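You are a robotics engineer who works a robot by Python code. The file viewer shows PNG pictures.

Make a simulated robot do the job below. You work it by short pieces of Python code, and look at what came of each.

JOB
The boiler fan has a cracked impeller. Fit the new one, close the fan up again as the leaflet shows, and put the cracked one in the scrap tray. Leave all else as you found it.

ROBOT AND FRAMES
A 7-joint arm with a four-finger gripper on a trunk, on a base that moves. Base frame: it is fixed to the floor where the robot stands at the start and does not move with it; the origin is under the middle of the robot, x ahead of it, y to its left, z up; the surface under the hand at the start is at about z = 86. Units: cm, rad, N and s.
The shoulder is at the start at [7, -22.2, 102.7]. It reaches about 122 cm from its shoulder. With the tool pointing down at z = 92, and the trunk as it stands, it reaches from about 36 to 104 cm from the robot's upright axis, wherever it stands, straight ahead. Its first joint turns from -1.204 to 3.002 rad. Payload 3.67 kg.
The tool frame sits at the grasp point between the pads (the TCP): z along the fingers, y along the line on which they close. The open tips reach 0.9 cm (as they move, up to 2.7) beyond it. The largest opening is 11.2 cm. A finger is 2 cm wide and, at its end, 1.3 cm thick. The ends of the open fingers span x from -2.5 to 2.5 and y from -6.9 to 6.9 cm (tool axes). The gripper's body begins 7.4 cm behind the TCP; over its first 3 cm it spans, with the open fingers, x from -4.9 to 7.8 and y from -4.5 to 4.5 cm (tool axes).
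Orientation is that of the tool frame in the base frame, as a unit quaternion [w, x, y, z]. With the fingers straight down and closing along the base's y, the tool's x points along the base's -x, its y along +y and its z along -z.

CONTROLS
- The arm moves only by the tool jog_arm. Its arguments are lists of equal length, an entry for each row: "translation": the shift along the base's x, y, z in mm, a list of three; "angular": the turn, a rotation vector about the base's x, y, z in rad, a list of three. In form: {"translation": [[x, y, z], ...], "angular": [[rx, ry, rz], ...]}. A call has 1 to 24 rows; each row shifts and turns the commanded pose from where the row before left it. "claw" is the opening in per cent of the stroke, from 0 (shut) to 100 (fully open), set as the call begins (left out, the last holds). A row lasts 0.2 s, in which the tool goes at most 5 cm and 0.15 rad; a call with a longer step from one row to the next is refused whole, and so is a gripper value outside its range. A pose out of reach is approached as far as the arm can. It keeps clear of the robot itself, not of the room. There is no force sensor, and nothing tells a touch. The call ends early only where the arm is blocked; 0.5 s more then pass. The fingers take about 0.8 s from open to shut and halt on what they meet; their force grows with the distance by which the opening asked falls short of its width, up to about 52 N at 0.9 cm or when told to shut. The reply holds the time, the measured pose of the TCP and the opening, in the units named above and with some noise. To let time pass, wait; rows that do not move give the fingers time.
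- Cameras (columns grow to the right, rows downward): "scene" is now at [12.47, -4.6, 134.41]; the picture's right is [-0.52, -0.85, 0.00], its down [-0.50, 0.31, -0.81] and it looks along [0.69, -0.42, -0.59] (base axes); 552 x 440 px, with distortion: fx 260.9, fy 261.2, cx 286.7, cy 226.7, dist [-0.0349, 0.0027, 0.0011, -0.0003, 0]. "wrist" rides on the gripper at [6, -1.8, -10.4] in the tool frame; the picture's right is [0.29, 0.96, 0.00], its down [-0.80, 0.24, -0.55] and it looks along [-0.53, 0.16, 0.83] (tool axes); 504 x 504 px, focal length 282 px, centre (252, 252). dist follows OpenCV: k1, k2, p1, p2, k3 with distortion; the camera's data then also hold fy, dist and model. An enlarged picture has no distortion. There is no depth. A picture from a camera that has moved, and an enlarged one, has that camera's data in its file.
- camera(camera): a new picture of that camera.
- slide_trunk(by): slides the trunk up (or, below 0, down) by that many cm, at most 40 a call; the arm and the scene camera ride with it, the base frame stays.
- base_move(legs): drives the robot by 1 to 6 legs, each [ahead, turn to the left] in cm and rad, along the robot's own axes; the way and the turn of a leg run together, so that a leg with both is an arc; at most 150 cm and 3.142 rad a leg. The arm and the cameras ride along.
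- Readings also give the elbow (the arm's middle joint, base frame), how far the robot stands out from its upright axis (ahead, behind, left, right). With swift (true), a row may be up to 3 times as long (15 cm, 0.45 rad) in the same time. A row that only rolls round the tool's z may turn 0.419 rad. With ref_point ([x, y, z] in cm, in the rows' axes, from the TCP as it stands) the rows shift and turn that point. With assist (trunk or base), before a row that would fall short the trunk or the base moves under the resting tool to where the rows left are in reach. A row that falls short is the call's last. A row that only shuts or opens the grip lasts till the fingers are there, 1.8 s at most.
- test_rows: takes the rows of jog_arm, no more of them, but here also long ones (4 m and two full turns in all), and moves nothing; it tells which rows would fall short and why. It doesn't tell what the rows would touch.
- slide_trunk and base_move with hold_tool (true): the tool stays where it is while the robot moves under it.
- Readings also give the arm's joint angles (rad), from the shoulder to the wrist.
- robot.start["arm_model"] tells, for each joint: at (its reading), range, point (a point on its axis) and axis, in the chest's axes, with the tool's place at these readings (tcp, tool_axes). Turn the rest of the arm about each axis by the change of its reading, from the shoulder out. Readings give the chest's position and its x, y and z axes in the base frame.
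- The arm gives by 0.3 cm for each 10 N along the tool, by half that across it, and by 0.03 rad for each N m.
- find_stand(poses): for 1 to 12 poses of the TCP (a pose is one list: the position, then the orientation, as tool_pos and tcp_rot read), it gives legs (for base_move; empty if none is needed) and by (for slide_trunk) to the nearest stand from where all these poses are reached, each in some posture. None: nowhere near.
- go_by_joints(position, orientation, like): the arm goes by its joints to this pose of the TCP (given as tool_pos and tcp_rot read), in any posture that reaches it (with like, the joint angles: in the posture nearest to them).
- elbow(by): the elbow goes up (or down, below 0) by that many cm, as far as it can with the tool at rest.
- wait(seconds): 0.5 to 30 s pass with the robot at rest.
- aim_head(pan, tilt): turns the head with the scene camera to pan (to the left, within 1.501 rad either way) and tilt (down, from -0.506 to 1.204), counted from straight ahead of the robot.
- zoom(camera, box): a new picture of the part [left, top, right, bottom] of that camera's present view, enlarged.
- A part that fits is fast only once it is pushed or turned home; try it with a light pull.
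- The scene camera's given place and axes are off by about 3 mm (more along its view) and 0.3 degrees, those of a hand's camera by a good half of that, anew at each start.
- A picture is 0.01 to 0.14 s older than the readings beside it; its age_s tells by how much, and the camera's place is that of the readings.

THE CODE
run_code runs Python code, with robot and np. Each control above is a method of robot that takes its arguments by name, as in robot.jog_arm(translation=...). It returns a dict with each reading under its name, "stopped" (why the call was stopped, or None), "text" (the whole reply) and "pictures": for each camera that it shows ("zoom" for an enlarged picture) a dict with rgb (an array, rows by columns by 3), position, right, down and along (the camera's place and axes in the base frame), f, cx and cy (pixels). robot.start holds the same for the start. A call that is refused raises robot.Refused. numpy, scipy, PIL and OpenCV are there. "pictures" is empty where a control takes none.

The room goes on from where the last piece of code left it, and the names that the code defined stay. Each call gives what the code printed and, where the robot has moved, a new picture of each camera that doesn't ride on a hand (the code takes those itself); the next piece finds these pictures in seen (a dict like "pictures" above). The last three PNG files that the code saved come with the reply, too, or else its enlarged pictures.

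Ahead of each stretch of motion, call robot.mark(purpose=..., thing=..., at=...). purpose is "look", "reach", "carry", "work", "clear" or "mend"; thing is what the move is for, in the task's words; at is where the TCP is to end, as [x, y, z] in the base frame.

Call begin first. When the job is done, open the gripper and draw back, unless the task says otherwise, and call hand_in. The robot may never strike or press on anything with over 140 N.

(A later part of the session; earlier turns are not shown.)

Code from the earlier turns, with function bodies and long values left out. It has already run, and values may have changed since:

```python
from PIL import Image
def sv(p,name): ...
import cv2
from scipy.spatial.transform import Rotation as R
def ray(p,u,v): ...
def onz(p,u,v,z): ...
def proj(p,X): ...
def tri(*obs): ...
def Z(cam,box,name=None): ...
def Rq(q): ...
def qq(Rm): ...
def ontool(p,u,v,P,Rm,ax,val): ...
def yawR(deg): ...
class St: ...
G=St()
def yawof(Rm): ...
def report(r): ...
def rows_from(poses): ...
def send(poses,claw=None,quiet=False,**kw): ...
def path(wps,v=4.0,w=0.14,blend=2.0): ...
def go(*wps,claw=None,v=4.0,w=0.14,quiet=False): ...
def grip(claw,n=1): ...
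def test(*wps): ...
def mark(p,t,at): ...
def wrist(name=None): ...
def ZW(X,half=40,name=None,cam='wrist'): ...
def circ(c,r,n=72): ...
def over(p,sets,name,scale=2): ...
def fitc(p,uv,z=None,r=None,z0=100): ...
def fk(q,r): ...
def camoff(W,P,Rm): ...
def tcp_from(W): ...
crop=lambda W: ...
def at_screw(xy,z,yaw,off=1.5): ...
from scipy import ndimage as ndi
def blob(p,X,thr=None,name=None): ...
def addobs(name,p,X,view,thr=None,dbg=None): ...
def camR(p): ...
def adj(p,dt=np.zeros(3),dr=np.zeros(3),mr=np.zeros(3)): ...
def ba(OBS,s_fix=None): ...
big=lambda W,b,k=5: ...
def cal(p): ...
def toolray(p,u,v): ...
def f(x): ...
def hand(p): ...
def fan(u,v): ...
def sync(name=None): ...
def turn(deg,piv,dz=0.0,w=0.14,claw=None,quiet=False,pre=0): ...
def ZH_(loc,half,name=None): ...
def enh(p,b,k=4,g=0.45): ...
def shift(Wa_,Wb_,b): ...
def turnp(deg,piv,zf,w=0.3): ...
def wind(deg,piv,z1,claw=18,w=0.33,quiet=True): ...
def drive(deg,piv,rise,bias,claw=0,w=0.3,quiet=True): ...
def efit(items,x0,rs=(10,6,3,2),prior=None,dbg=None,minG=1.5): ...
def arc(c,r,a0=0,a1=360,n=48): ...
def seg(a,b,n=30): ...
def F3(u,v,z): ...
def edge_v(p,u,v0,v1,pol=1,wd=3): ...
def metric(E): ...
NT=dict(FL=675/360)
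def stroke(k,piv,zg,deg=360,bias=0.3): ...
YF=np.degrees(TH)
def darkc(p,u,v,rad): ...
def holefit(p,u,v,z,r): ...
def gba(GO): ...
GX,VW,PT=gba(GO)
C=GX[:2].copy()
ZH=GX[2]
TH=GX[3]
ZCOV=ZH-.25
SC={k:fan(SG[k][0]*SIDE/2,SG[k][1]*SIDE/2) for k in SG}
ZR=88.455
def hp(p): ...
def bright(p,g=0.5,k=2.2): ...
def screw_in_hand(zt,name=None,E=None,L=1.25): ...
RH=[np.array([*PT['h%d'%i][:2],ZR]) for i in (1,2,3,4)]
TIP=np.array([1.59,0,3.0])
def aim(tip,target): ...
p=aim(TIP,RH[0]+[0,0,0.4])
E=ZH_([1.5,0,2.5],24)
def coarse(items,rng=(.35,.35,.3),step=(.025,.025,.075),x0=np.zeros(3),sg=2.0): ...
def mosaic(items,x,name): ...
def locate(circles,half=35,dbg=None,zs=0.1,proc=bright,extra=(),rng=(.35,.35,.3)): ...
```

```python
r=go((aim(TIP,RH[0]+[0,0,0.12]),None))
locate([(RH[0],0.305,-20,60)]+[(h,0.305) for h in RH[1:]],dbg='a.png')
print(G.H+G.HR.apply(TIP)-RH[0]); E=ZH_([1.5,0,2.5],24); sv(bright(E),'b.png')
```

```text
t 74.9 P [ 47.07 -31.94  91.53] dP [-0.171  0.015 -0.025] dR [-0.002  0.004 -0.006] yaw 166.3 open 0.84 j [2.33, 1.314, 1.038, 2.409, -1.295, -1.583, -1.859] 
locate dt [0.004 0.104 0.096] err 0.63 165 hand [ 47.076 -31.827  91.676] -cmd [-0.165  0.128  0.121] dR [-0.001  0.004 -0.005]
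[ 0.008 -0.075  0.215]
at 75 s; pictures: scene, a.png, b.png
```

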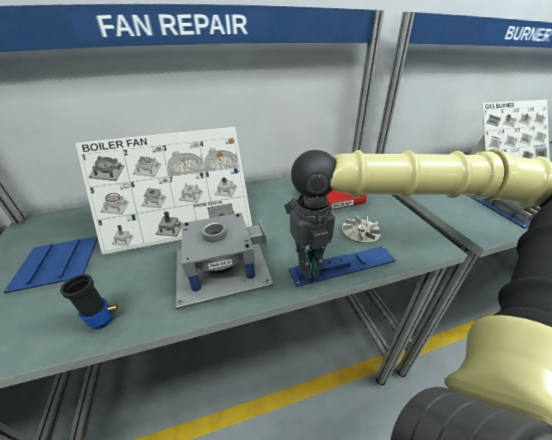

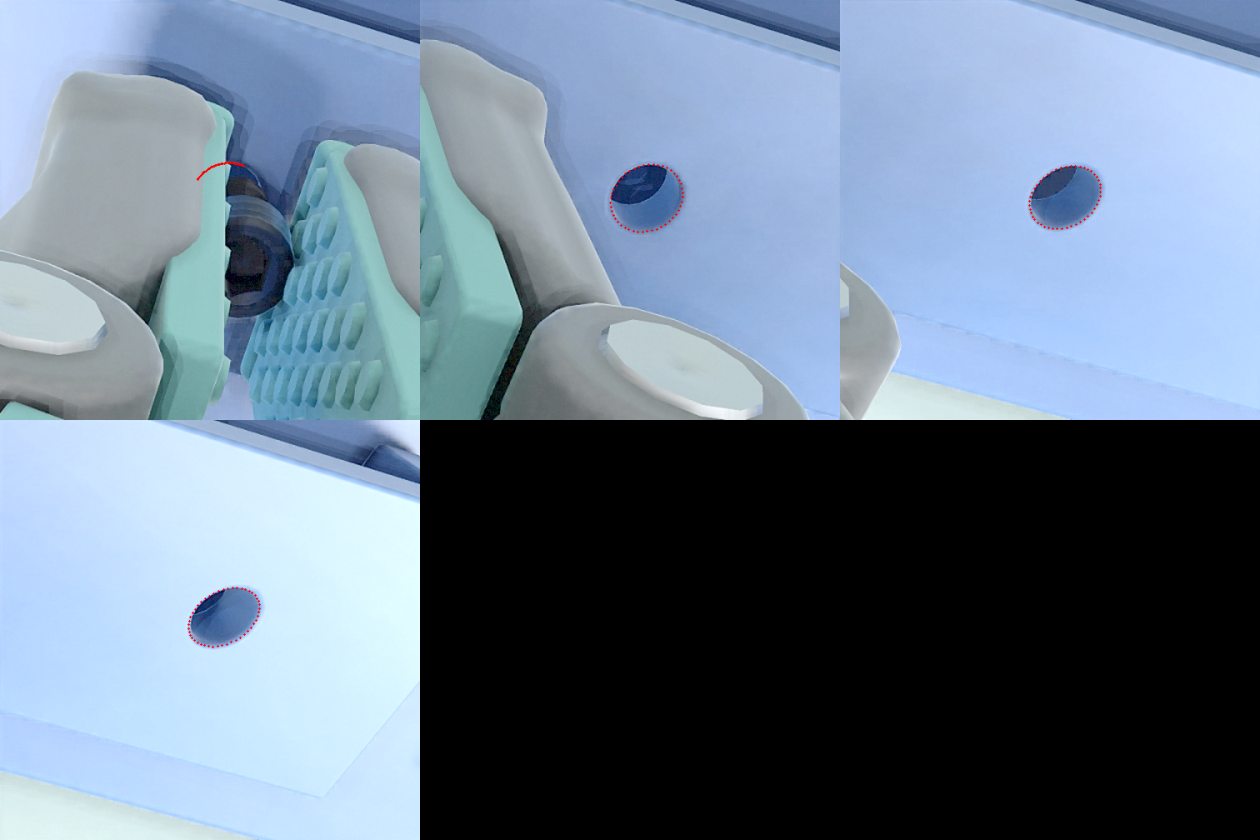

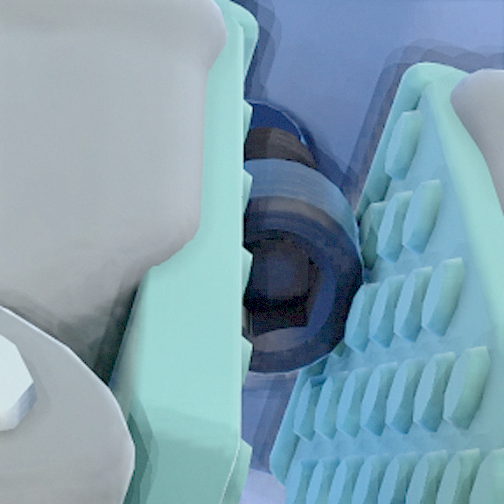

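```python
p1=aim(TIP,RH[0]+[0,0,0.1]);p2=aim(TIP,RH[0]+[0,0,-0.42])
r=send([(p1,G.R),((p1+p2)/2,G.R),(p2,G.R)])
locate([(h,0.305) for h in RH[1:]],dbg='a.png')
print(G.H+G.HR.apply(TIP)-RH[0]); E=ZH_([1.5,0,2.5],24); sv(bright(E),'b.png')
```

```text
t 75.6 P [ 47.04 -31.9   91.13] dP [-0.193 -0.02   0.21 ] dR [-0.002  0.004 -0.006] yaw 166.3 open 0.84 j [2.323, 1.314, 1.031, 2.41, -1.307, -1.574, -1.857] 
locate dt [0.036 0.082 0.236] err 0.5 125 hand [ 47.138 -31.756  91.126] -cmd [-0.095  0.124  0.206] dR [-0.001  0.004 -0.006]
[ 0.07  -0.007 -0.335]
at 76 s; pictures: scene, a.png, b.png
```

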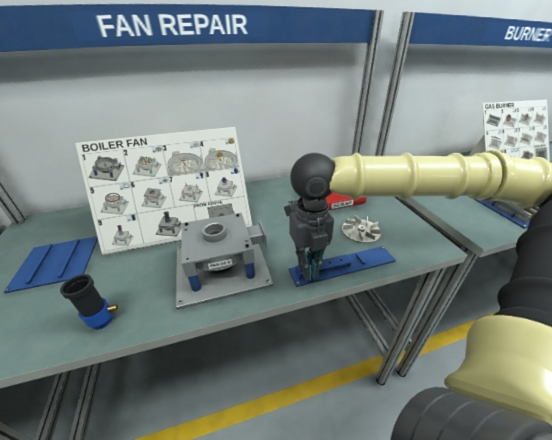

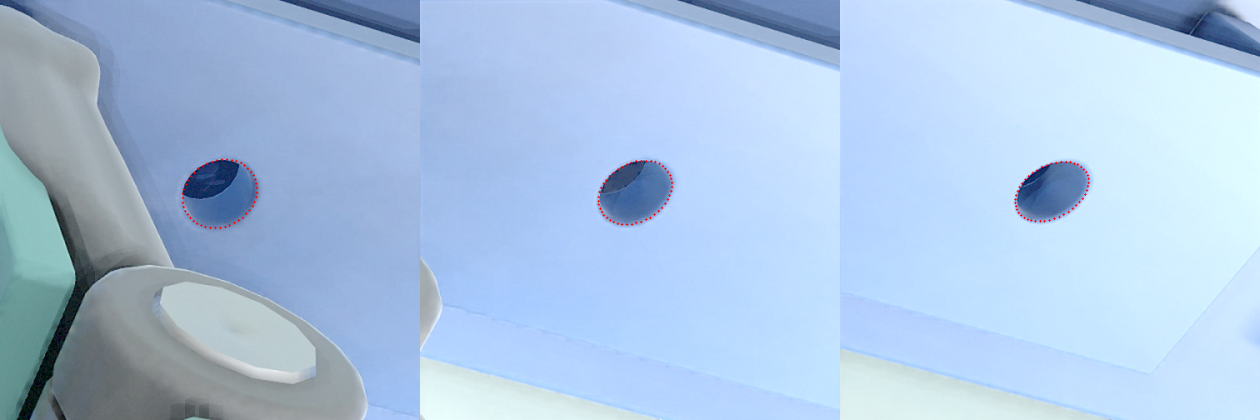

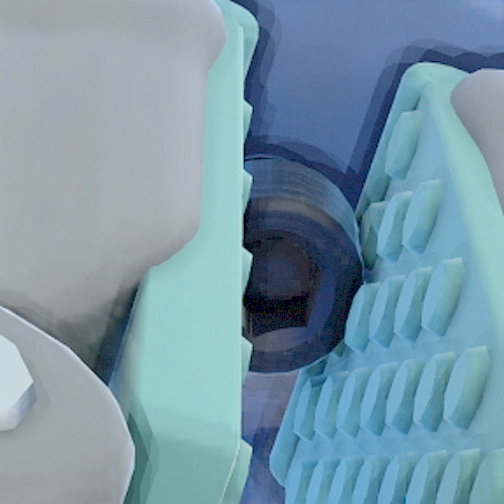

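```python
YA=YF+180
hv=at_screw(SC['FR'],101.3,YA-63,2.1)
test((G.P+[0,0,10],G.R),hv,at_screw(SC['FR'],99,YA-63,2.1),at_screw(SC['FR'],99,YA,2.1),at_screw(SC['FR'],99,YA+63,2.1))
mark('clear','front left cover screw',G.P+[0,0,2.5])
r=send([(G.P.copy(),G.R)]+path([(G.P+[0,0,2.5],None)],v=2),claw=16)
Wr=sync('a.png'); Er=ZW(RH[0],30); sv(bright(Er),'b.png')
```

```text
every row is in reach
t 76.8 P [ 46.99 -32.05  93.4 ] dP [-0.243 -0.17  -0.02 ] dR [ 0.     0.002 -0.006] yaw 166.3 open 1.79 j [2.332, 1.312, 1.084, 2.4, -1.262, -1.613, -1.855] 
hand [ 47.03  -31.995  93.392] -cmd [-0.203 -0.115 -0.028] -read [ 0.04   0.055 -0.008] dR [-0.     0.004 -0.004]
at 77 s; pictures: scene, a.png, b.png
```

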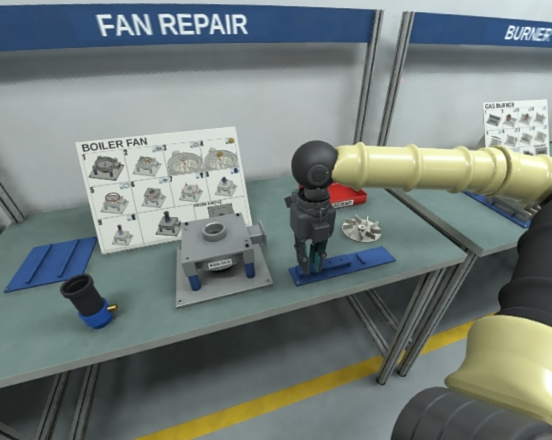

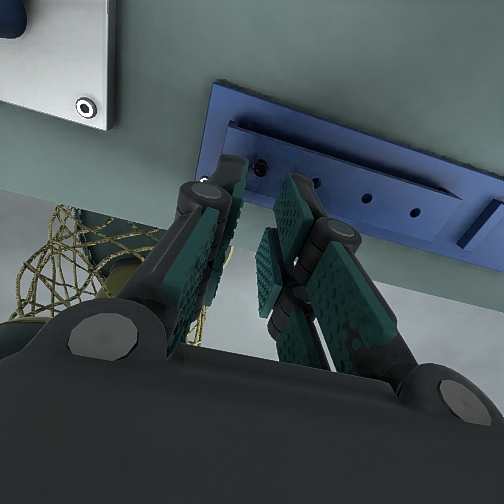

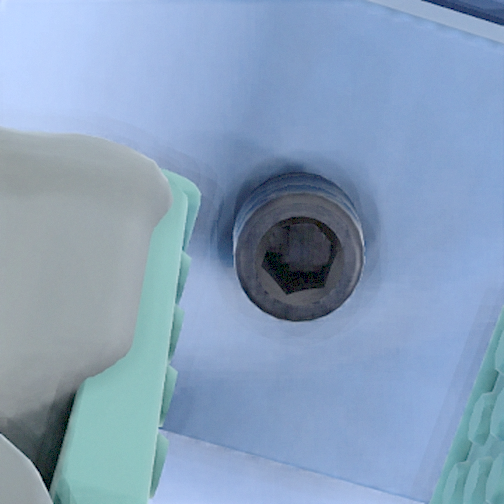

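```python
mark('reach','front right cover screw',hv[0])
r=go(([49.5,-27.5,101.3],yawR(130)),hv)
W8=sync('a.png'); J1=ZW([*fan(-5.4,-6.4),96.6],50,'b.png')
```

```text
t 79.1 P [ 53.99 -18.03 101.24] dP [-0.211  0.085 -0.06 ] dR [-0.006  0.002 -0.002] yaw 103.6 open 1.79 j [2.396, 0.888, 1.091, 2.204, -1.056, -1.457, -0.649] 
hand [ 54.032 -17.996 101.234] -cmd [-0.169  0.119 -0.066] -read [ 0.042  0.034 -0.006] dR [-0.004  0.003 -0.002]
at 79 s; pictures: scene, a.png, b.png
```

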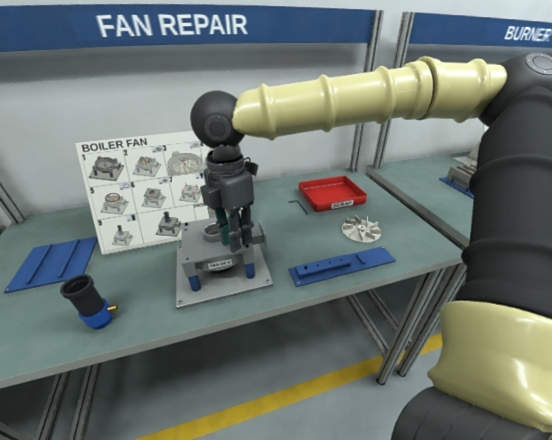

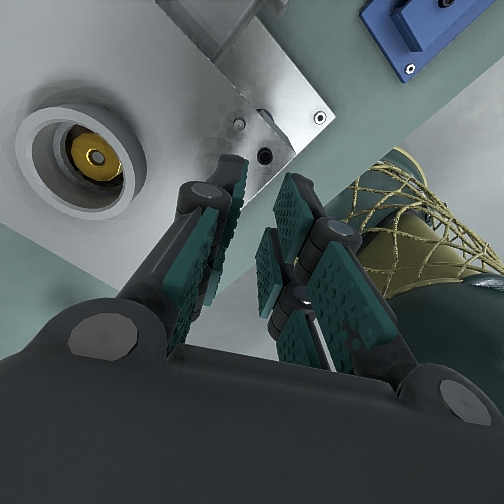

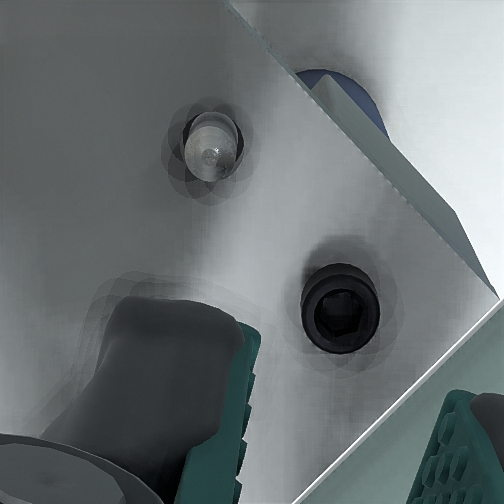

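```python
MASK=np.zeros((504,504),np.uint8)
for poly in [[(213,152),(252,152),(262,250),(235,320),(200,350),(165,330),(110,298),(170,200),(173,178),(208,175)],[(278,168),(318,176),(327,216),(369,222),(372,258),(420,370),(330,380),(272,360),(245,300),(255,225),(265,205)],[(0,358),(30,343),(60,306),(110,295),(160,313),(178,342),(395,378),(420,360),(470,370),(504,410),(504,504),(0,504)]]:
    cv2.fillPoly(MASK,[np.array(poly)],1)
MASK=cv2.dilate(MASK,np.ones((7,7),np.uint8))
def visible(W,X,mask=None):
    mask=MASK if mask is None else mask
    uv=proj(W,X); ok=(uv.min(1)>6)&(uv.max(1)<498)&((X-W['position'])@W['along']>1); i=np.rint(uv).astype(int).clip(0,503)
    return ok&(mask[i[:,1],i[:,0]]==0)
def runs(ok,minlen=6):
    lab,n=ndi.label(ok); return [np.where(lab==i)[0] for i in range(1,n+1) if (lab==i).sum()>=minlen]
def make_items(W,feats,x0,proc=lambda p:p,mask=None,pad=14):
    """feats: functions x->Nx3 (world, camera shift already taken off); one zoom for each"""
    items=[]
    for fn in feats:
        X=fn(x0); rs_=runs(visible(W,X,mask))
        if not rs_: continue
        uv=proj(W,X[np.concatenate(rs_)]); c=(uv.max(0)+uv.min(0))/2; h=min(250,max(40,(uv.max(0)-uv.min(0)).max()/2+pad)); c=c.clip(h,504-h)
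        p=proc(cal(Z('wrist',[c[0]-h,c[1]-h,c[0]+h,c[1]+h])))
        items.append((p,lambda x,fn=fn,rs_=rs_:[(fn(x)[i],0) for i in rs_]))
    return items
Wc=cal(W8)
for uv in [(15,135),(60,106),(100,115),(130,160),(128,200),(85,218),(35,190)]: print(np.hypot(*(onz(Wc,*uv,98.15)[:2]-C)))
def edge_(k,h,z,a=-7.2,b=7.2):
    d={'F':((-h,a),(-h,b)),'B':((h,a),(h,b)),'L':((a,h),(b,h)),'R':((a,-h),(b,-h))}[k]; return seg(F3(*d[0],z),F3(*d[1],z),48)
feats=[lambda x:arc(np.array([*SC['FR'],ZH+.22])-x[:3],0.42,20,190,30),
 lambda x:arc(np.array([*C,x[4]])-x[:3],x[5],n=72),lambda x:arc(np.array([*C,x[4]])-x[:3],x[6],n=72),
 lambda x:edge_('F',x[3],ZCOV)-x[:3],lambda x:edge_('R',x[3],ZCOV)-x[:3],lambda x:edge_('L',x[3],ZCOV)-x[:3],
 lambda x:arc(PT['bFR']-x[:3],x[7]),lambda x:arc(PT['r1']-x[:3],x[8])]
x0=np.array([0,0,0,7.55,98.15,2.65,2.2,.2,.15])
items=make_items(Wc,feats,x0); mosaic(items,x0,'a.png')
```

```text
2.664939588154773
2.821119411298493
3.1262402728590333
2.8244167913114886
2.6429384102337954
2.5157573699197533
2.4888991184952824
at 79 s; pictures: a.png
```

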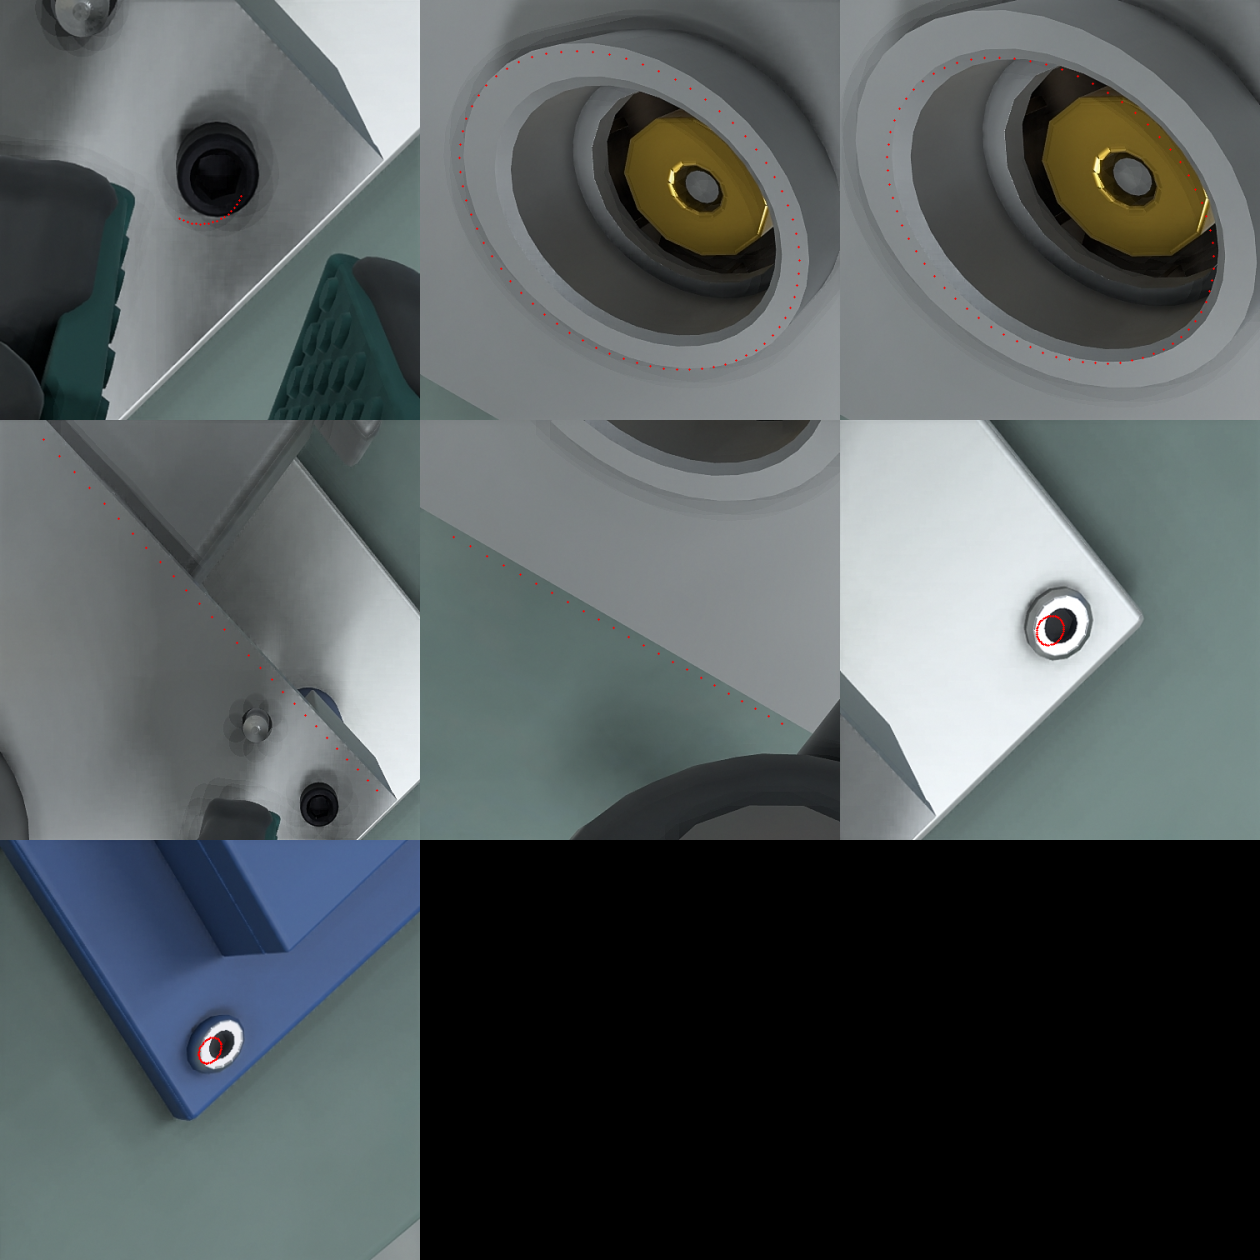

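```python
it3=[(p,lambda t,fn=fn:fn(np.r_[t,x0[3:]])) for p,fn in items]
t0=coarse(it3); print(t0)
x,e,n=efit(items,np.r_[t0,x0[3:]],rs=(8,5,3,2),prior=lambda x:np.r_[x[:3]/.3,(x[3:]-x0[3:])/.5],minG=0.8); print(x,e,n); mosaic(items,x,'a.png')
cj=adj(cal(J1),x[:3]); print('dowel tip',R.from_euler('z',-TH).apply(onz(cj,213,158,ZCOV+.85)-[*C,0]),'base',R.from_euler('z',-TH).apply(onz(cj,212,140,ZCOV)-[*C,0]))
```

```text
[ 0.1    0.175 -0.075]
[ 0.094  0.135  0.01   7.495 98.177  2.685  2.236  0.242  0.168] 0.2538520099498415 292
dowel tip [-4.422 -6.634 97.185] base [-4.382 -6.623 96.335]
at 79 s; pictures: a.png
```

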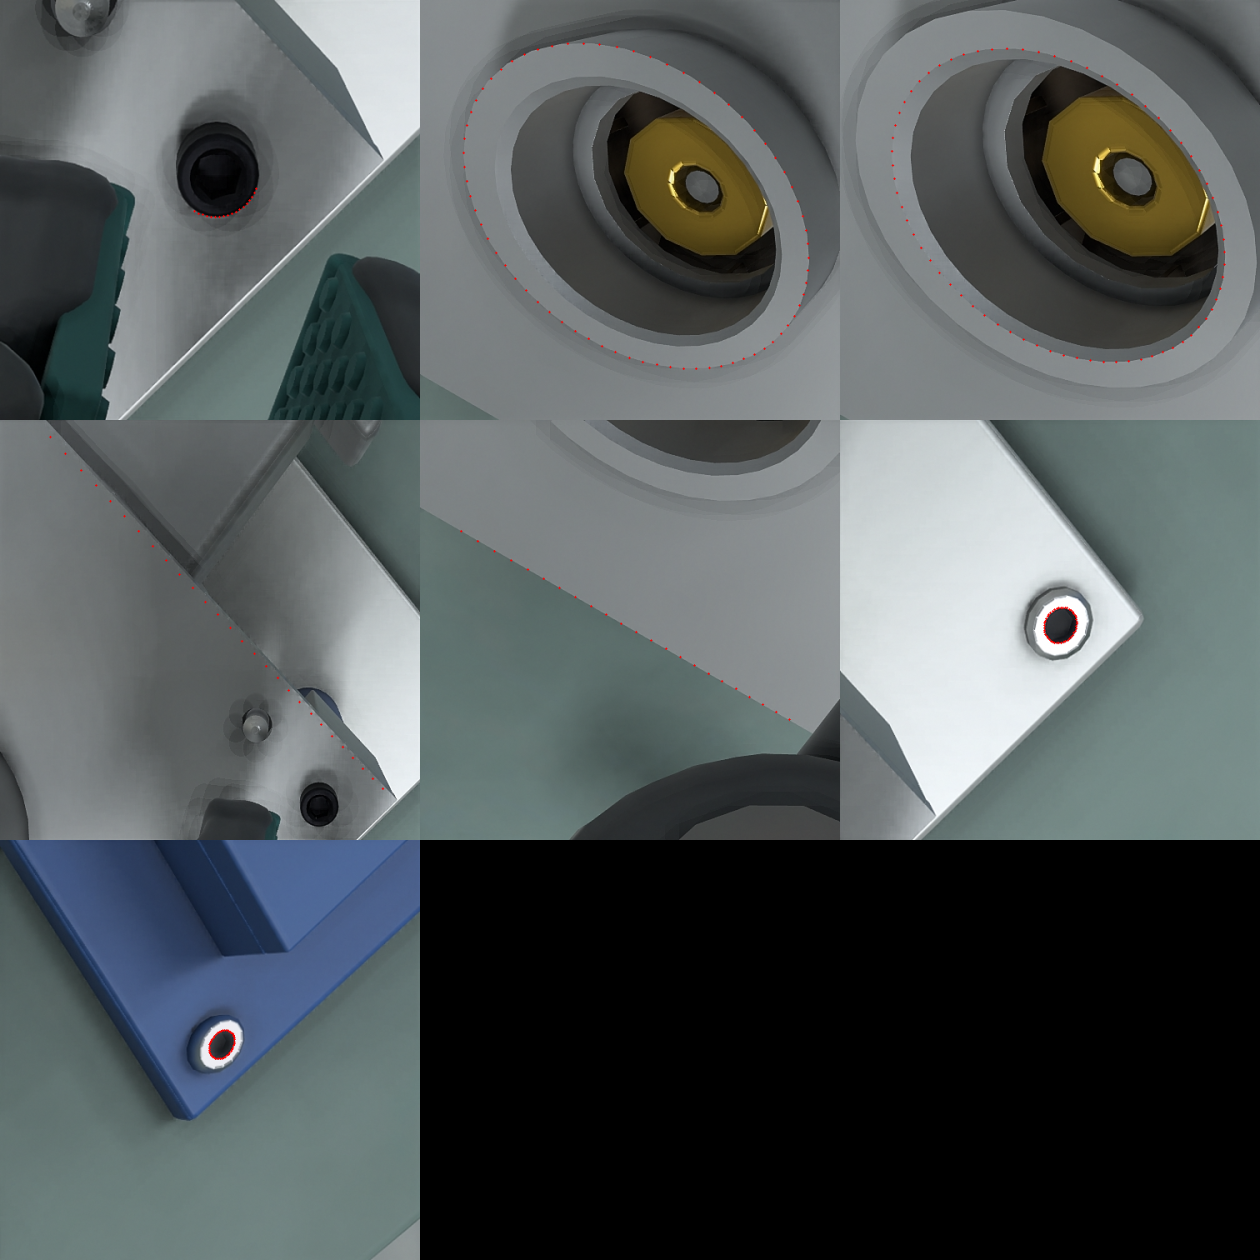

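```python
HS,ZCOL,RCO,RCI=7.53,98.177,2.685,2.236
def bolt(su,sv_): return F3(9.52*su,9.98*sv_,87.42)
def fanfeats(cover=True):
    F=[lambda x,b=bolt(a,b):arc(b-x,0.242,n=36) for a,b in [(-1,-1),(-1,1),(1,1),(1,-1)]]+[lambda x:arc(PT['r1']-x,0.168,n=36)]
    if cover:
        F+=[lambda x:arc(np.array([*C,ZCOL])-x,RCO,n=72),lambda x:arc(np.array([*C,ZCOL])-x,RCI,n=72)]+[lambda x,k=k:edge_(k,HS,ZCOV)-x for k in 'FBLR']
    return F
def locf(feats=None,dbg=None,mask=None,proc=lambda p:p,rng=(.35,.35,.3),quiet=False):
    W=wrist(); Wc=cal(W); items=make_items(Wc,feats or fanfeats(),np.zeros(3),proc,mask)
    x=coarse(items,rng); x,e,n=efit(items,x,rs=(5,3,2),prior=lambda x:x/.15,minG=0.8)
    if dbg: mosaic(items,x,dbg)
    P,Rt=hand(W); G.H=P+x; G.HR=Rt; G.dt=x; G.W=W
    if not quiet: print('locf dt',x,'err',round(e,2),n,'hand',G.H,'-cmd',G.H-G.P,'dR',(Rt*G.R.inv()).as_rotvec())
    return G.H
def inhand(X): return G.HR.inv().apply(np.array(X)-G.H)
locf(); print(inhand([*SC['FR'],ZCOV]))
GP=np.array([2.1,0,2.62])
p=aim(GP,[*SC['FR'],ZCOV]); print(p)
mark('reach','front right cover screw',p)
r=go((p,None),v=1.3)
locf(dbg='a.png'); print(inhand([*SC['FR'],ZCOV])); ZH_([2.3,0,2.3],50,'b.png');
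```

```text
locf dt [0.091 0.135 0.013] err 0.26 228 hand [ 54.124 -17.86  101.247] -cmd [-0.077  0.254 -0.053] dR [-0.004  0.003 -0.002]
[ 2.349 -0.042  4.919]
[ 54.292 -18.357  99.002]
t 80.0 P [ 54.19 -18.43  99.18] dP [-0.102 -0.073  0.178] dR [-0.002  0.004  0.003] yaw 103.8 open 1.79 j [2.368, 0.902, 1.08, 2.225, -1.094, -1.436, -0.644] 
locf dt [-0.035 -0.051 -0.021] err 0.29 144 hand [ 54.121 -18.328  98.976] -cmd [-0.172  0.029 -0.026] dR [-0.001  0.002  0.002]
[ 1.91  -0.131  2.641]
at 80 s; pictures: scene, a.png, b.png
```

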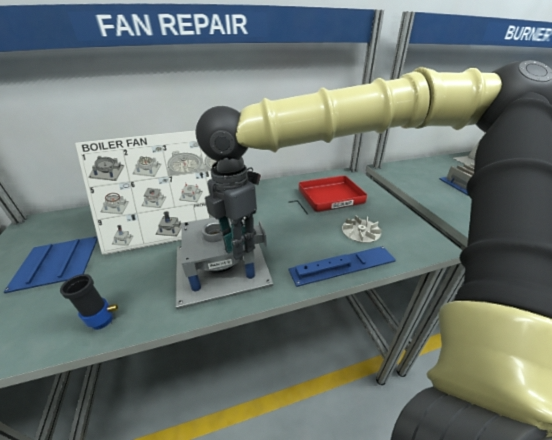

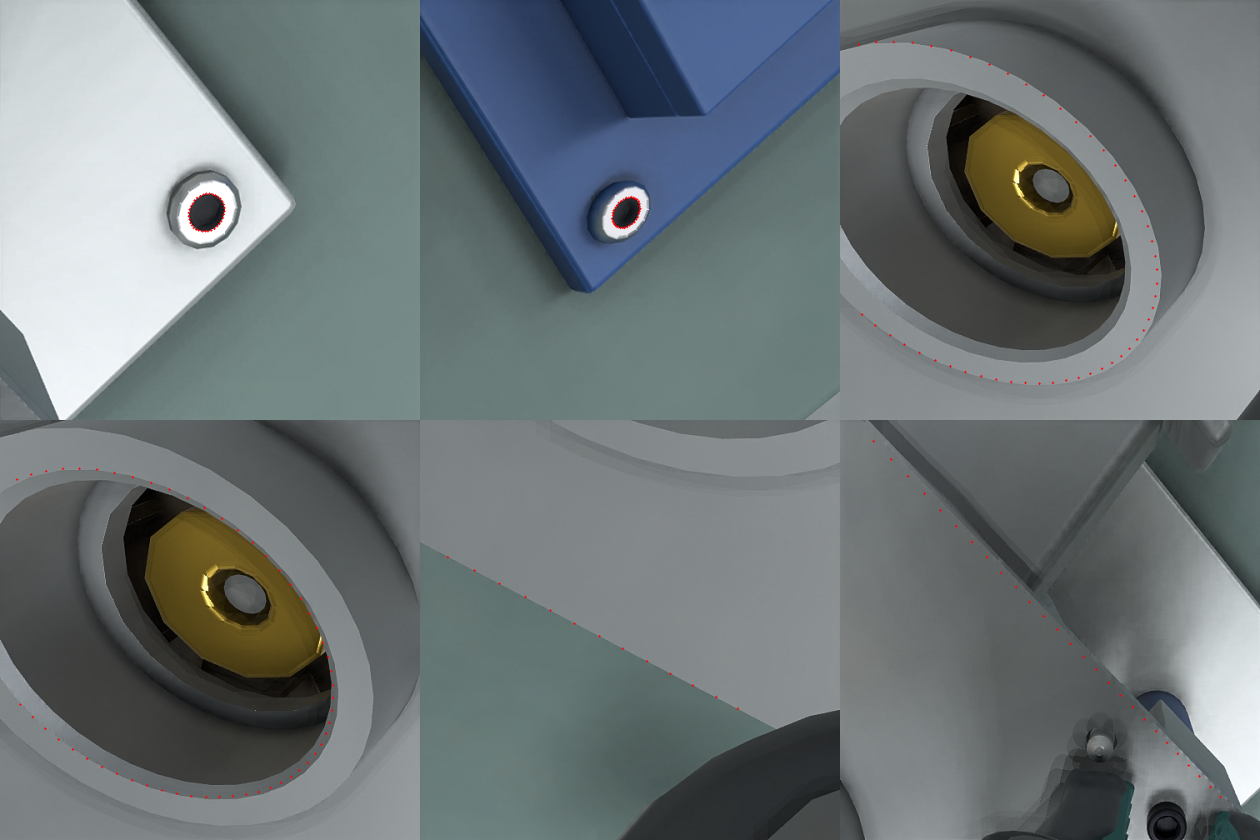

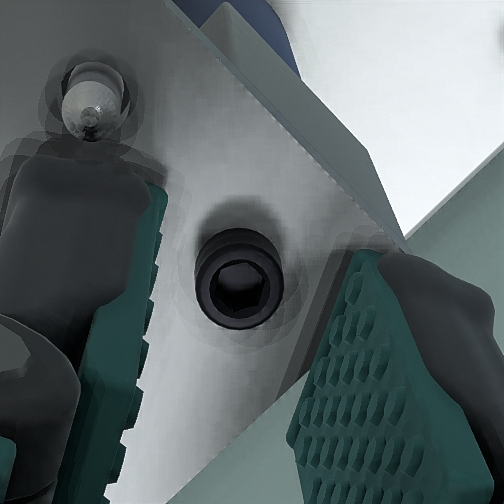

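```python
def turn2(yaw1,piv,off,zf,w=0.3,yaw0=None):
    """poses from the present commanded pose to yaw1 (degrees, unwrapped from G.Y), the hand point (off,0) blending onto piv"""
    y0=G.Y; L=abs(np.radians(yaw1-y0))/w; n=int(np.ceil(L+1)); wt=np.ones(n)
    if n>2: wt[0]=wt[-1]=.5
    u=np.cumsum(wt)/wt.sum(); c0=(G.P+G.R.apply([off,0,0]))[:2]; poses=[]
    for t in u:
        c=c0+(np.array(piv[:2])-c0)*min(1,2*t); poses.append(at_screw(c,zf(t),y0+(yaw1-y0)*t,off))
    G.Y=yaw1; return poses
def wind2(yaw1,piv,off,z1,claw=16,w=0.33):
    z0=G.P[2]; return send([(G.P.copy(),G.R)]+turn2(yaw1,piv,off,lambda t:z0+(z1-z0)*min(1,1.5*t),w),claw,True,swift=True)
def drive2(yaw1,piv,off,rise,bias=0,claw=0,w=0.3):
    z0=G.P[2]; return send([(G.P.copy(),G.R)]+turn2(yaw1,piv,off,lambda t:z0+rise*t+bias*min(1,t*3),w),claw,True,swift=True)
G.Y=YA-63; PIV=SC['FR']-np.array([-0.14,0.1]); ZG=G.P[2]
mark('work','front right cover screw',G.P)
r=drive2(220,PIV,2.0,0.026); NT['FR']=116/360; report(r)
locf(); print(inhand([*SC['FR'],ZCOV])); ZH_([2.3,0,2.3],50,'a.png')
r=wind2(101,PIV,2.1,ZG+0.026); report(r)
locf(); print(inhand([*SC['FR'],ZCOV])); ZH_([2.3,0,2.3],50,'b.png');
```

```text
t 82.6 P [ 53.27 -21.62  99.1 ] dP [-0.034 -0.079  0.072] dR [-0.002 -0.005  0.002] yaw -139.9 open 0.73 j [2.192, 1.023, 1.295, 2.253, -1.166, -1.578, -2.653] 
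locf dt [ 0.083  0.181 -0.191] err 0.21 54 hand [ 53.27  -21.391  98.902] -cmd [-0.034  0.151 -0.126] dR [-0.    -0.005  0.001]
[ 1.878 -0.036  2.572]
t 85.0 P [ 54.06 -18.15  99.03] dP [-0.376  0.044  0.002] dR [-0.001  0.006 -0.005] yaw 100.7 open 1.82 j [2.375, 0.897, 1.068, 2.227, -1.091, -1.424, -0.592] 
locf dt [ 0.006  0.093 -0.122] err 0.3 154 hand [ 54.148 -18.008  98.921] -cmd [-0.287  0.186 -0.106] dR [ 0.001  0.004 -0.006]
[ 2.216 -0.153  2.582]
at 85 s; pictures: scene, a.png, b.png
```

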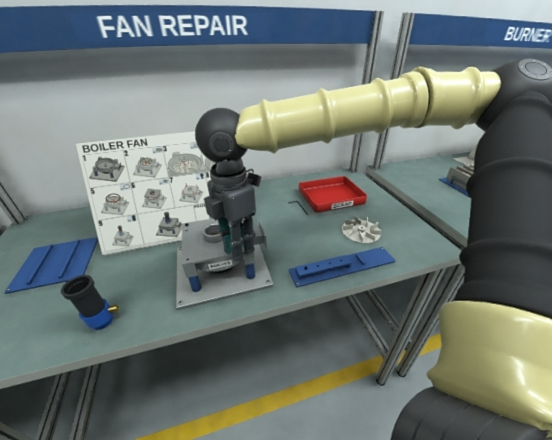

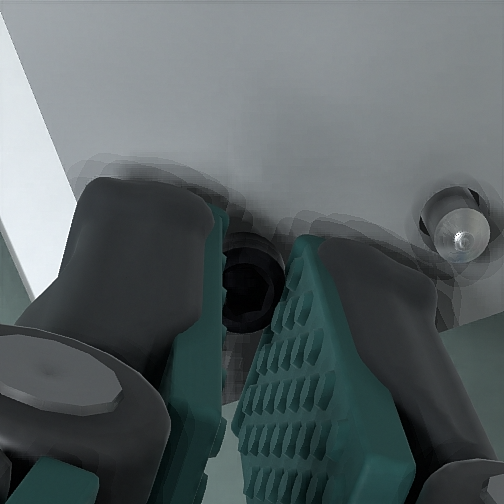

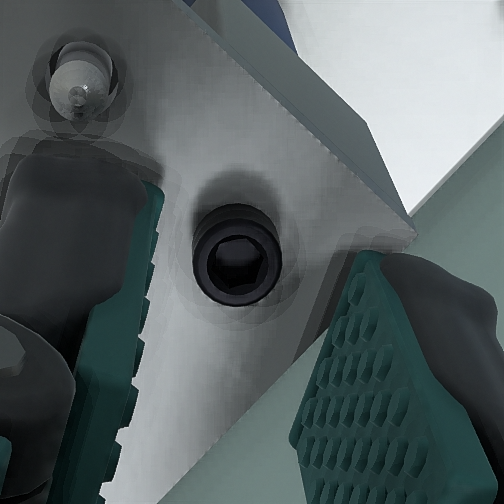

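```python
def unscrew(k,ya,yb,off,nmax,pull_from=3.85,first_wound=True):
    """strokes from yaw ya to yb; stops when the screw lifts under the light pull"""
    global PIVw,ZW_
    for i in range(nmax):
        rise=0.08*NT[k]
        if not(i==0 and first_wound):
            r=wind2(ya,PIVw,off,ZW_+max(0,rise-0.1))
            if r['stopped']: return 'stop'
        locf(quiet=True); a=inhand([*SC[k],ZCOV]); z0=G.H[2]
        e=np.array([*SC[k],ZCOV])-(G.H+G.HR.apply([off,0,2.62+max(0,rise-0.1)]))
        if not(i==0 and first_wound): PIVw=PIVw+0.6*e[:2]; ZW_+=0.6*e[2]
        if a[0]>2.36 or abs(a[1])>0.3: print('off',a); return 'off'
        d=yb-G.Y; pull=0.35 if NT[k]+d/360>pull_from else 0
        r=drive2(yb,PIVd,off-0.05,0.08*d/360,pull); NT[k]+=d/360
        if r['stopped']: return 'stop'
        locf(quiet=True); print(k,'turns %.2f'%NT[k],'start',a,'end',inhand([*SC[k],ZCOV]),'dz %.2f'%(G.H[2]-z0),'open',r['opening'],'pull',pull)
        if pull and G.H[2]-z0>0.08*d/360+0.2: return 'free'
    return 'more'
PIVw=SC['FR']+np.array([0.26,-0.17]); PIVd=SC['FR']+np.array([0.1,-0.14]); ZW_=ZG+0.06
print(unscrew('FR',98,222,2.05,6)); ZH_([2.3,0,2.3],50,'a.png');
```

```text
FR turns 0.66 start [ 2.221 -0.151  2.575] end [ 2.112 -0.047  2.62 ] dz 0.04 open 0.73 pull 0
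FR turns 1.00 start [2.058 0.079 2.554] end [ 1.97  -0.121  2.549] dz -0.02 open 0.71 pull 0
FR turns 1.35 start [ 1.977 -0.026  2.599] end [ 1.954 -0.097  2.582] dz -0.04 open 0.73 pull 0
FR turns 1.69 start [1.972 0.064 2.646] end [ 1.904 -0.089  2.644] dz -0.02 open 0.74 pull 0
FR turns 2.04 start [ 2.166 -0.043  2.597] end [ 2.063 -0.165  2.73 ] dz 0.11 open 0.72 pull 0
FR turns 2.38 start [2.061 0.07  2.599] end [ 1.983 -0.038  2.649] dz 0.03 open 0.73 pull 0
more
at 113 s; pictures: scene, a.png
```

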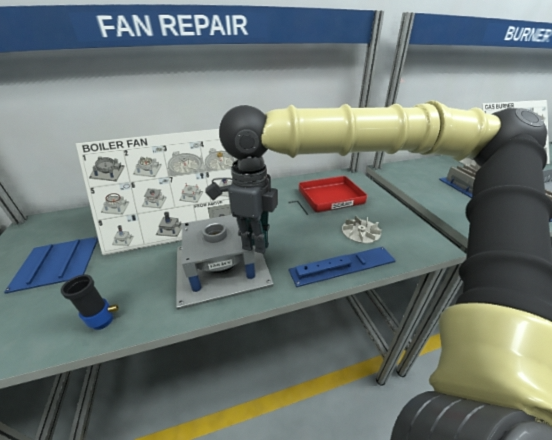

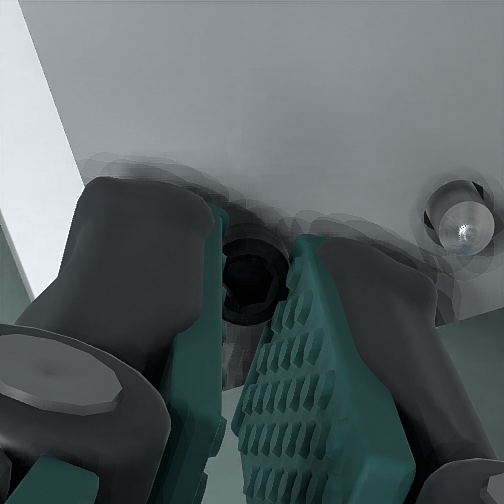

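```python
print(unscrew('FR',98,222,2.05,8,first_wound=False)); ZH_([2.3,0,2.3],50,'a.png'); print(G.P,G.H)
```

```text
FR turns 2.73 start [ 1.867 -0.088  2.659] end [ 1.839 -0.062  2.698] dz 0.02 open 0.73 pull 0
FR turns 3.07 start [2.025 0.113 2.583] end [ 1.979 -0.063  2.631] dz 0.04 open 0.8 pull 0
FR turns 3.41 start [ 2.073 -0.069  2.762] end [ 1.963 -0.04   2.842] dz 0.07 open 0.72 pull 0
FR turns 3.76 start [2.075 0.07  2.832] end [ 2.042 -0.068  2.803] dz -0.04 open 0.74 pull 0
FR turns 4.10 start [ 2.037 -0.007  2.75 ] end [ 1.982 -0.047  2.821] dz 0.07 open 0.73 pull 0.35
FR turns 4.45 start [1.911 0.019 2.751] end [ 1.977 -0.134  3.105] dz 0.35 open 0.71 pull 0.35
free
[ 53.31  -21.634  99.94 ] [ 53.305 -21.562  99.442]
at 145 s; pictures: scene, a.png
```

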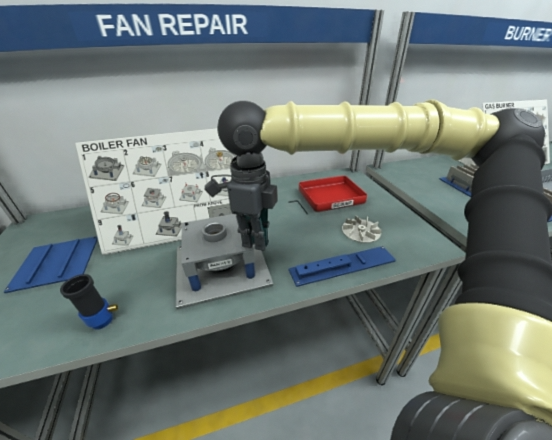

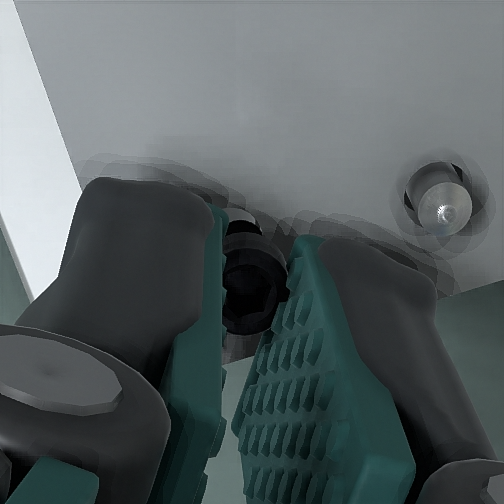

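```python
def rebase():
    """take the hand's measured place as the commanded one (free air only)"""
    G.P=G.H.copy()
RFULL=[True,False,False,False]
def rackfeats():
    return [lambda x,h=h:arc(h-x,0.305,n=40) for h,fu in zip(RH,RFULL) if not fu]+[lambda x:arc(PT['r1']-x,0.168,n=36),lambda x:arc(bolt(-1,-1)-x,0.242,n=36)]+[lambda x,e=e:seg(e[0]-x,e[1]-x,40) for e in REDGES]
REDGES=[]
rebase(); TIPZ=3.2
hv=at_screw(RH[1][:2],ZR+TIPZ+1.2,YA,2.0)
mark('carry','front right cover screw',hv[0]-[0,0,1.8])
r=go((G.P+[0,0,2.4],None),([49.3,-29,101.5],yawR(190)),(hv[0]+[0,0,3.5],hv[1]),hv); G.Y=YA
locf(rackfeats(),dbg='a.png',proc=bright)
x=screw_in_hand(1.93,name='b.png',E=ZH_([2,0,2.5],24),L=1.27); sv(G.W,'c.png')
```

```text
t 147.9 P [ 45.75 -35.    92.96] dP [-0.161 -0.227  0.105] dR [0.002 0.002 0.005] yaw 166.9 open 0.71 j [2.286, 1.408, 1.143, 2.412, -1.288, -1.676, -1.918] 
locf dt [0.058 0.092 0.065] err 0.54 107 hand [ 45.682 -34.762  92.866] -cmd [-0.23   0.012  0.011] dR [0.002 0.001 0.003]
screw in hand [ 1.982 -0.026 -0.003] 0.3930670170958446 44 tip 1.9778633200089912
at 148 s; pictures: scene, a.png, b.png, c.png
```

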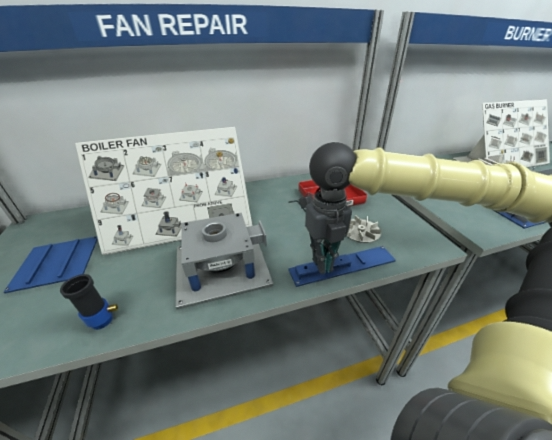

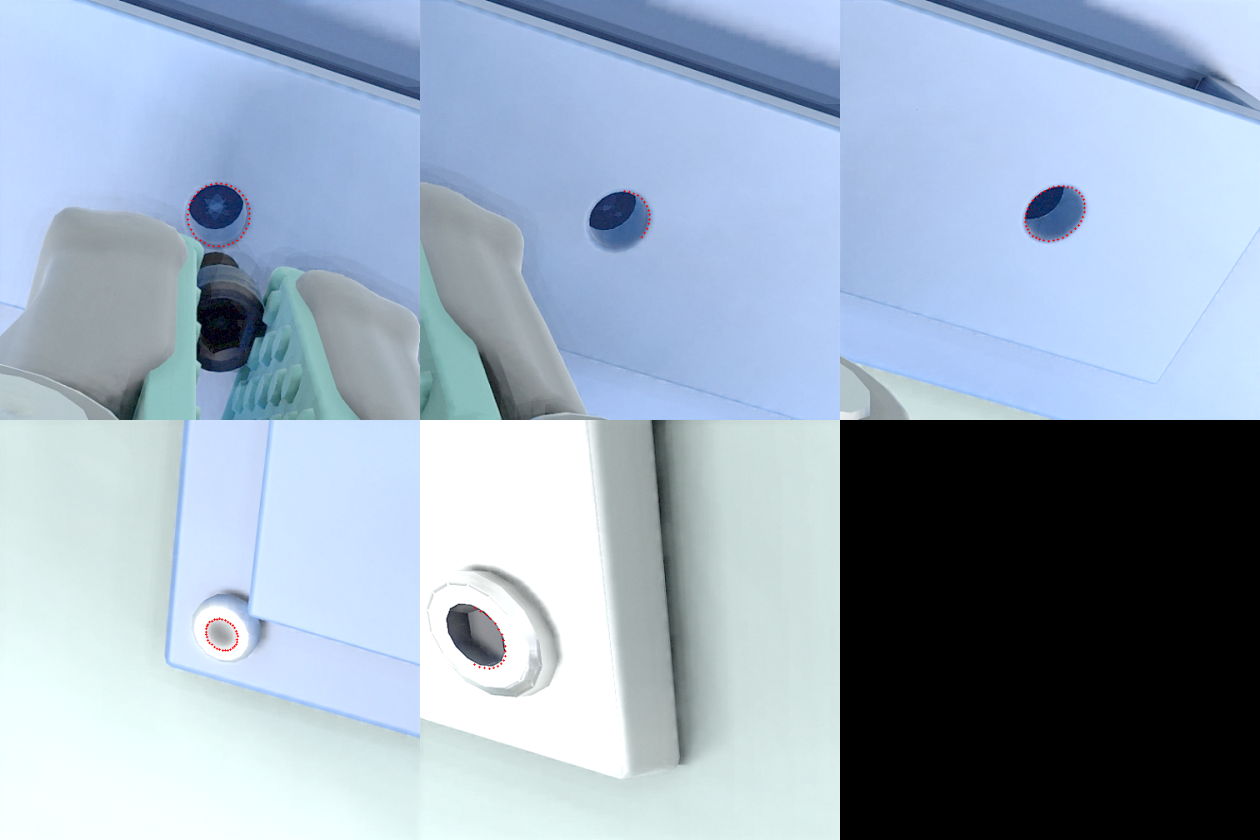

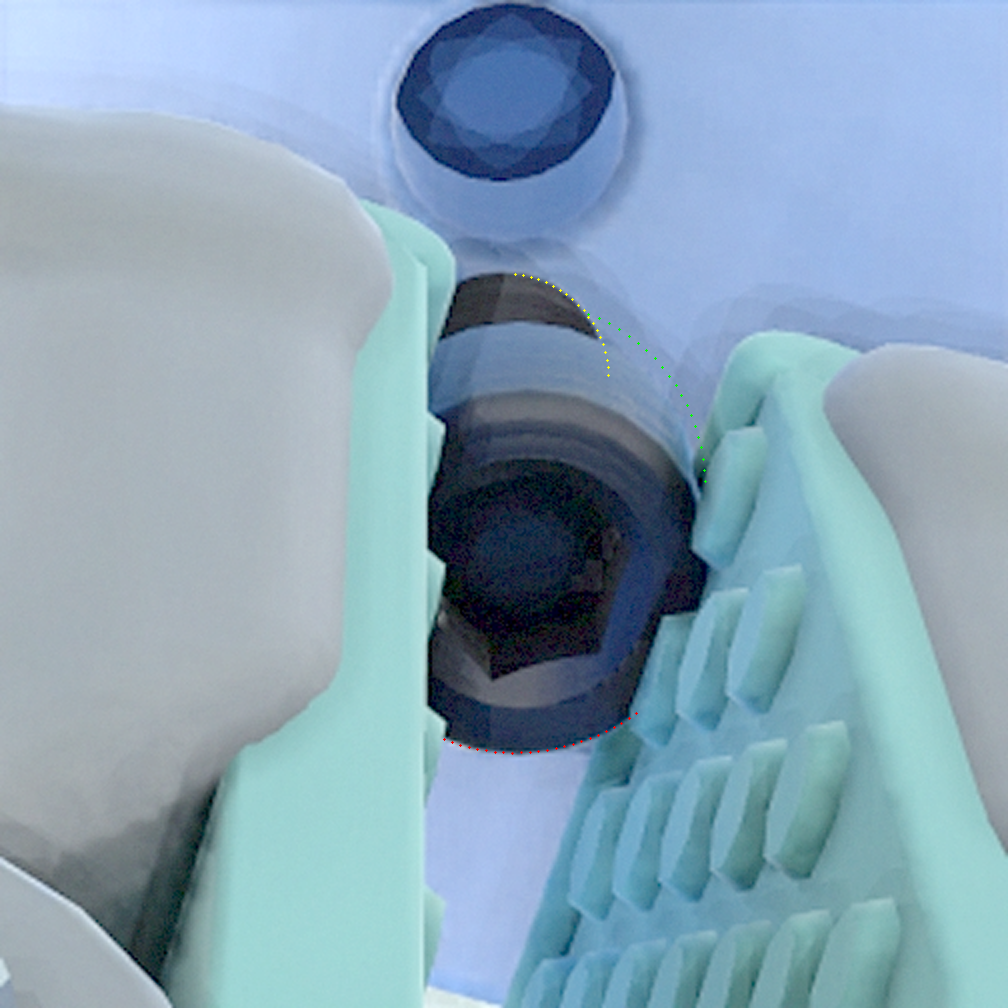

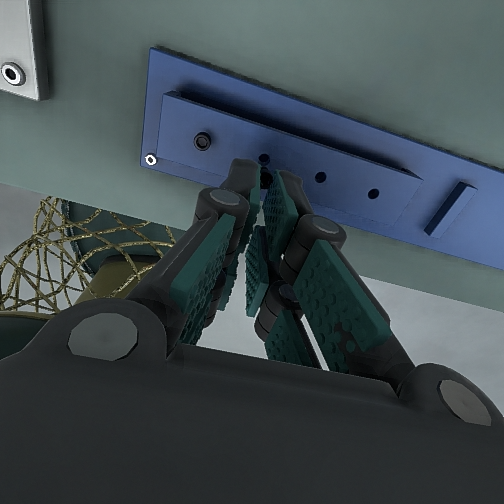

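```python
Wl=adj(cal(G.W),G.dt)
def UV(X): return R.from_euler('z',-TH).apply(np.array(X)-[*C,0])
for uv in [(166,92),(420,176),(398,229)]: print(UV(onz(Wl,*uv,ZR)))
for uv in [(461,182),(474,186),(436,237),(426,233)]: print('rib',UV(onz(Wl,*uv,87.5)))
for uv in [(151,47),(141,165),(500,171)]: print('base',UV(onz(Wl,*uv,86.7)))
print([UV(h) for h in RH],UV(PT['r1']))
TIP=np.array([1.978,-0.02,3.2])
def tiperr(t): return G.H+G.HR.apply(TIP)-t
print(tiperr(RH[1]))
r=go((aim(TIP,RH[1]+[0,0,0.2]),None),v=1)
locf(rackfeats(),proc=bright); print(tiperr(RH[1])); sv(bright(ZH_([2,0,2.5],24)),'b.png')
```

```text
[ -7.944 -17.389  88.455]
[ -7.938 -30.837  88.455]
[-11.092 -31.541  88.455]
rib [ -7.7  -33.94  87.5 ]
rib [ -7.681 -34.82   87.5  ]
rib [-11.239 -34.907  87.5  ]
rib [-11.172 -34.107  87.5  ]
base [ -6.541 -16.056  86.7  ]
base [-12.379 -16.049  86.7  ]
base [ -6.572 -36.34   86.7  ]
[array([ -9.529, -19.438,  88.455]), array([ -9.532, -22.633,  88.455]), array([ -9.543, -25.817,  88.455]), array([ -9.549, -29.004,  88.455])] [-11.824 -16.64   86.994]
[-0.248  0.047  1.208]
t 148.5 P [ 46.06 -35.03  91.88] dP [-0.099 -0.209  0.033] dR [0.002 0.002 0.005] yaw 166.9 open 0.71 j [2.274, 1.408, 1.131, 2.414, -1.307, -1.662, -1.922] 
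locf dt [-0.199  0.154  0.055] err 0.56 68 hand [ 45.935 -34.782  92.096] -cmd [-0.225  0.038  0.25 ] dR [0.001 0.001 0.003]
[0.005 0.023 0.439]
at 149 s; pictures: scene, b.png
```

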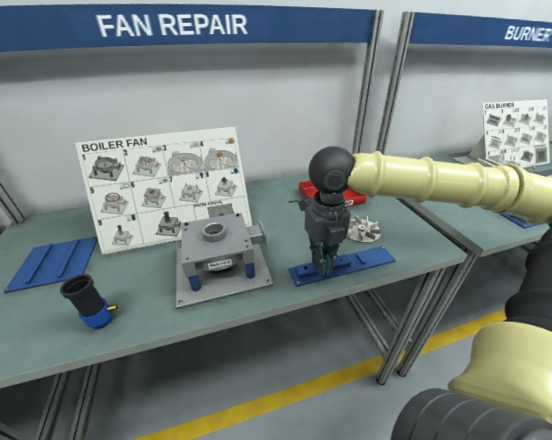

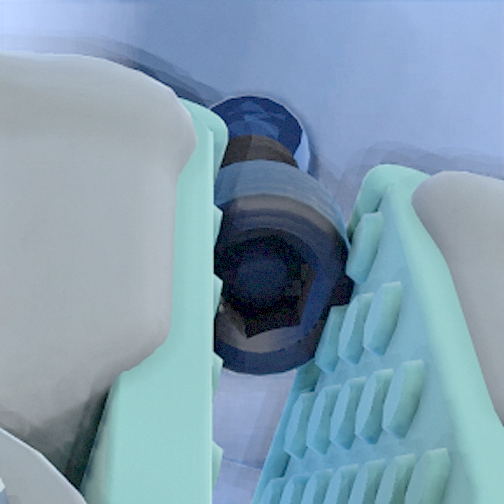

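```python
def U3(u,v,z): return F3(u,v,z)
REDGES=[(U3(-7.94,-17.6,ZR),U3(-7.94,-30.7,ZR))]
p1=aim(TIP,RH[1]+[0,0,0.1]);p2=aim(TIP,RH[1]+[0,0,-0.6])
r=send([(p1,G.R),((p1+p2)/2,G.R),(p2,G.R)])
locf(rackfeats(),proc=bright,dbg='a.png'); print(tiperr(RH[1])); sv(bright(ZH_([2,0,2.5],24)),'b.png')
```

```text
t 149.4 P [ 45.96 -35.09  91.01] dP [-0.194 -0.246  0.203] dR [ 0.002 -0.     0.005] yaw 166.9 open 0.71 j [2.264, 1.414, 1.117, 2.417, -1.33, -1.648, -1.925] 
locf dt [-0.017  0.189 -0.017] err 0.47 102 hand [ 46.011 -34.916  90.926] -cmd [-0.143 -0.071  0.119] dR [ 0.002 -0.     0.004]
[ 0.087 -0.104 -0.729]
at 149 s; pictures: scene, a.png, b.png
```

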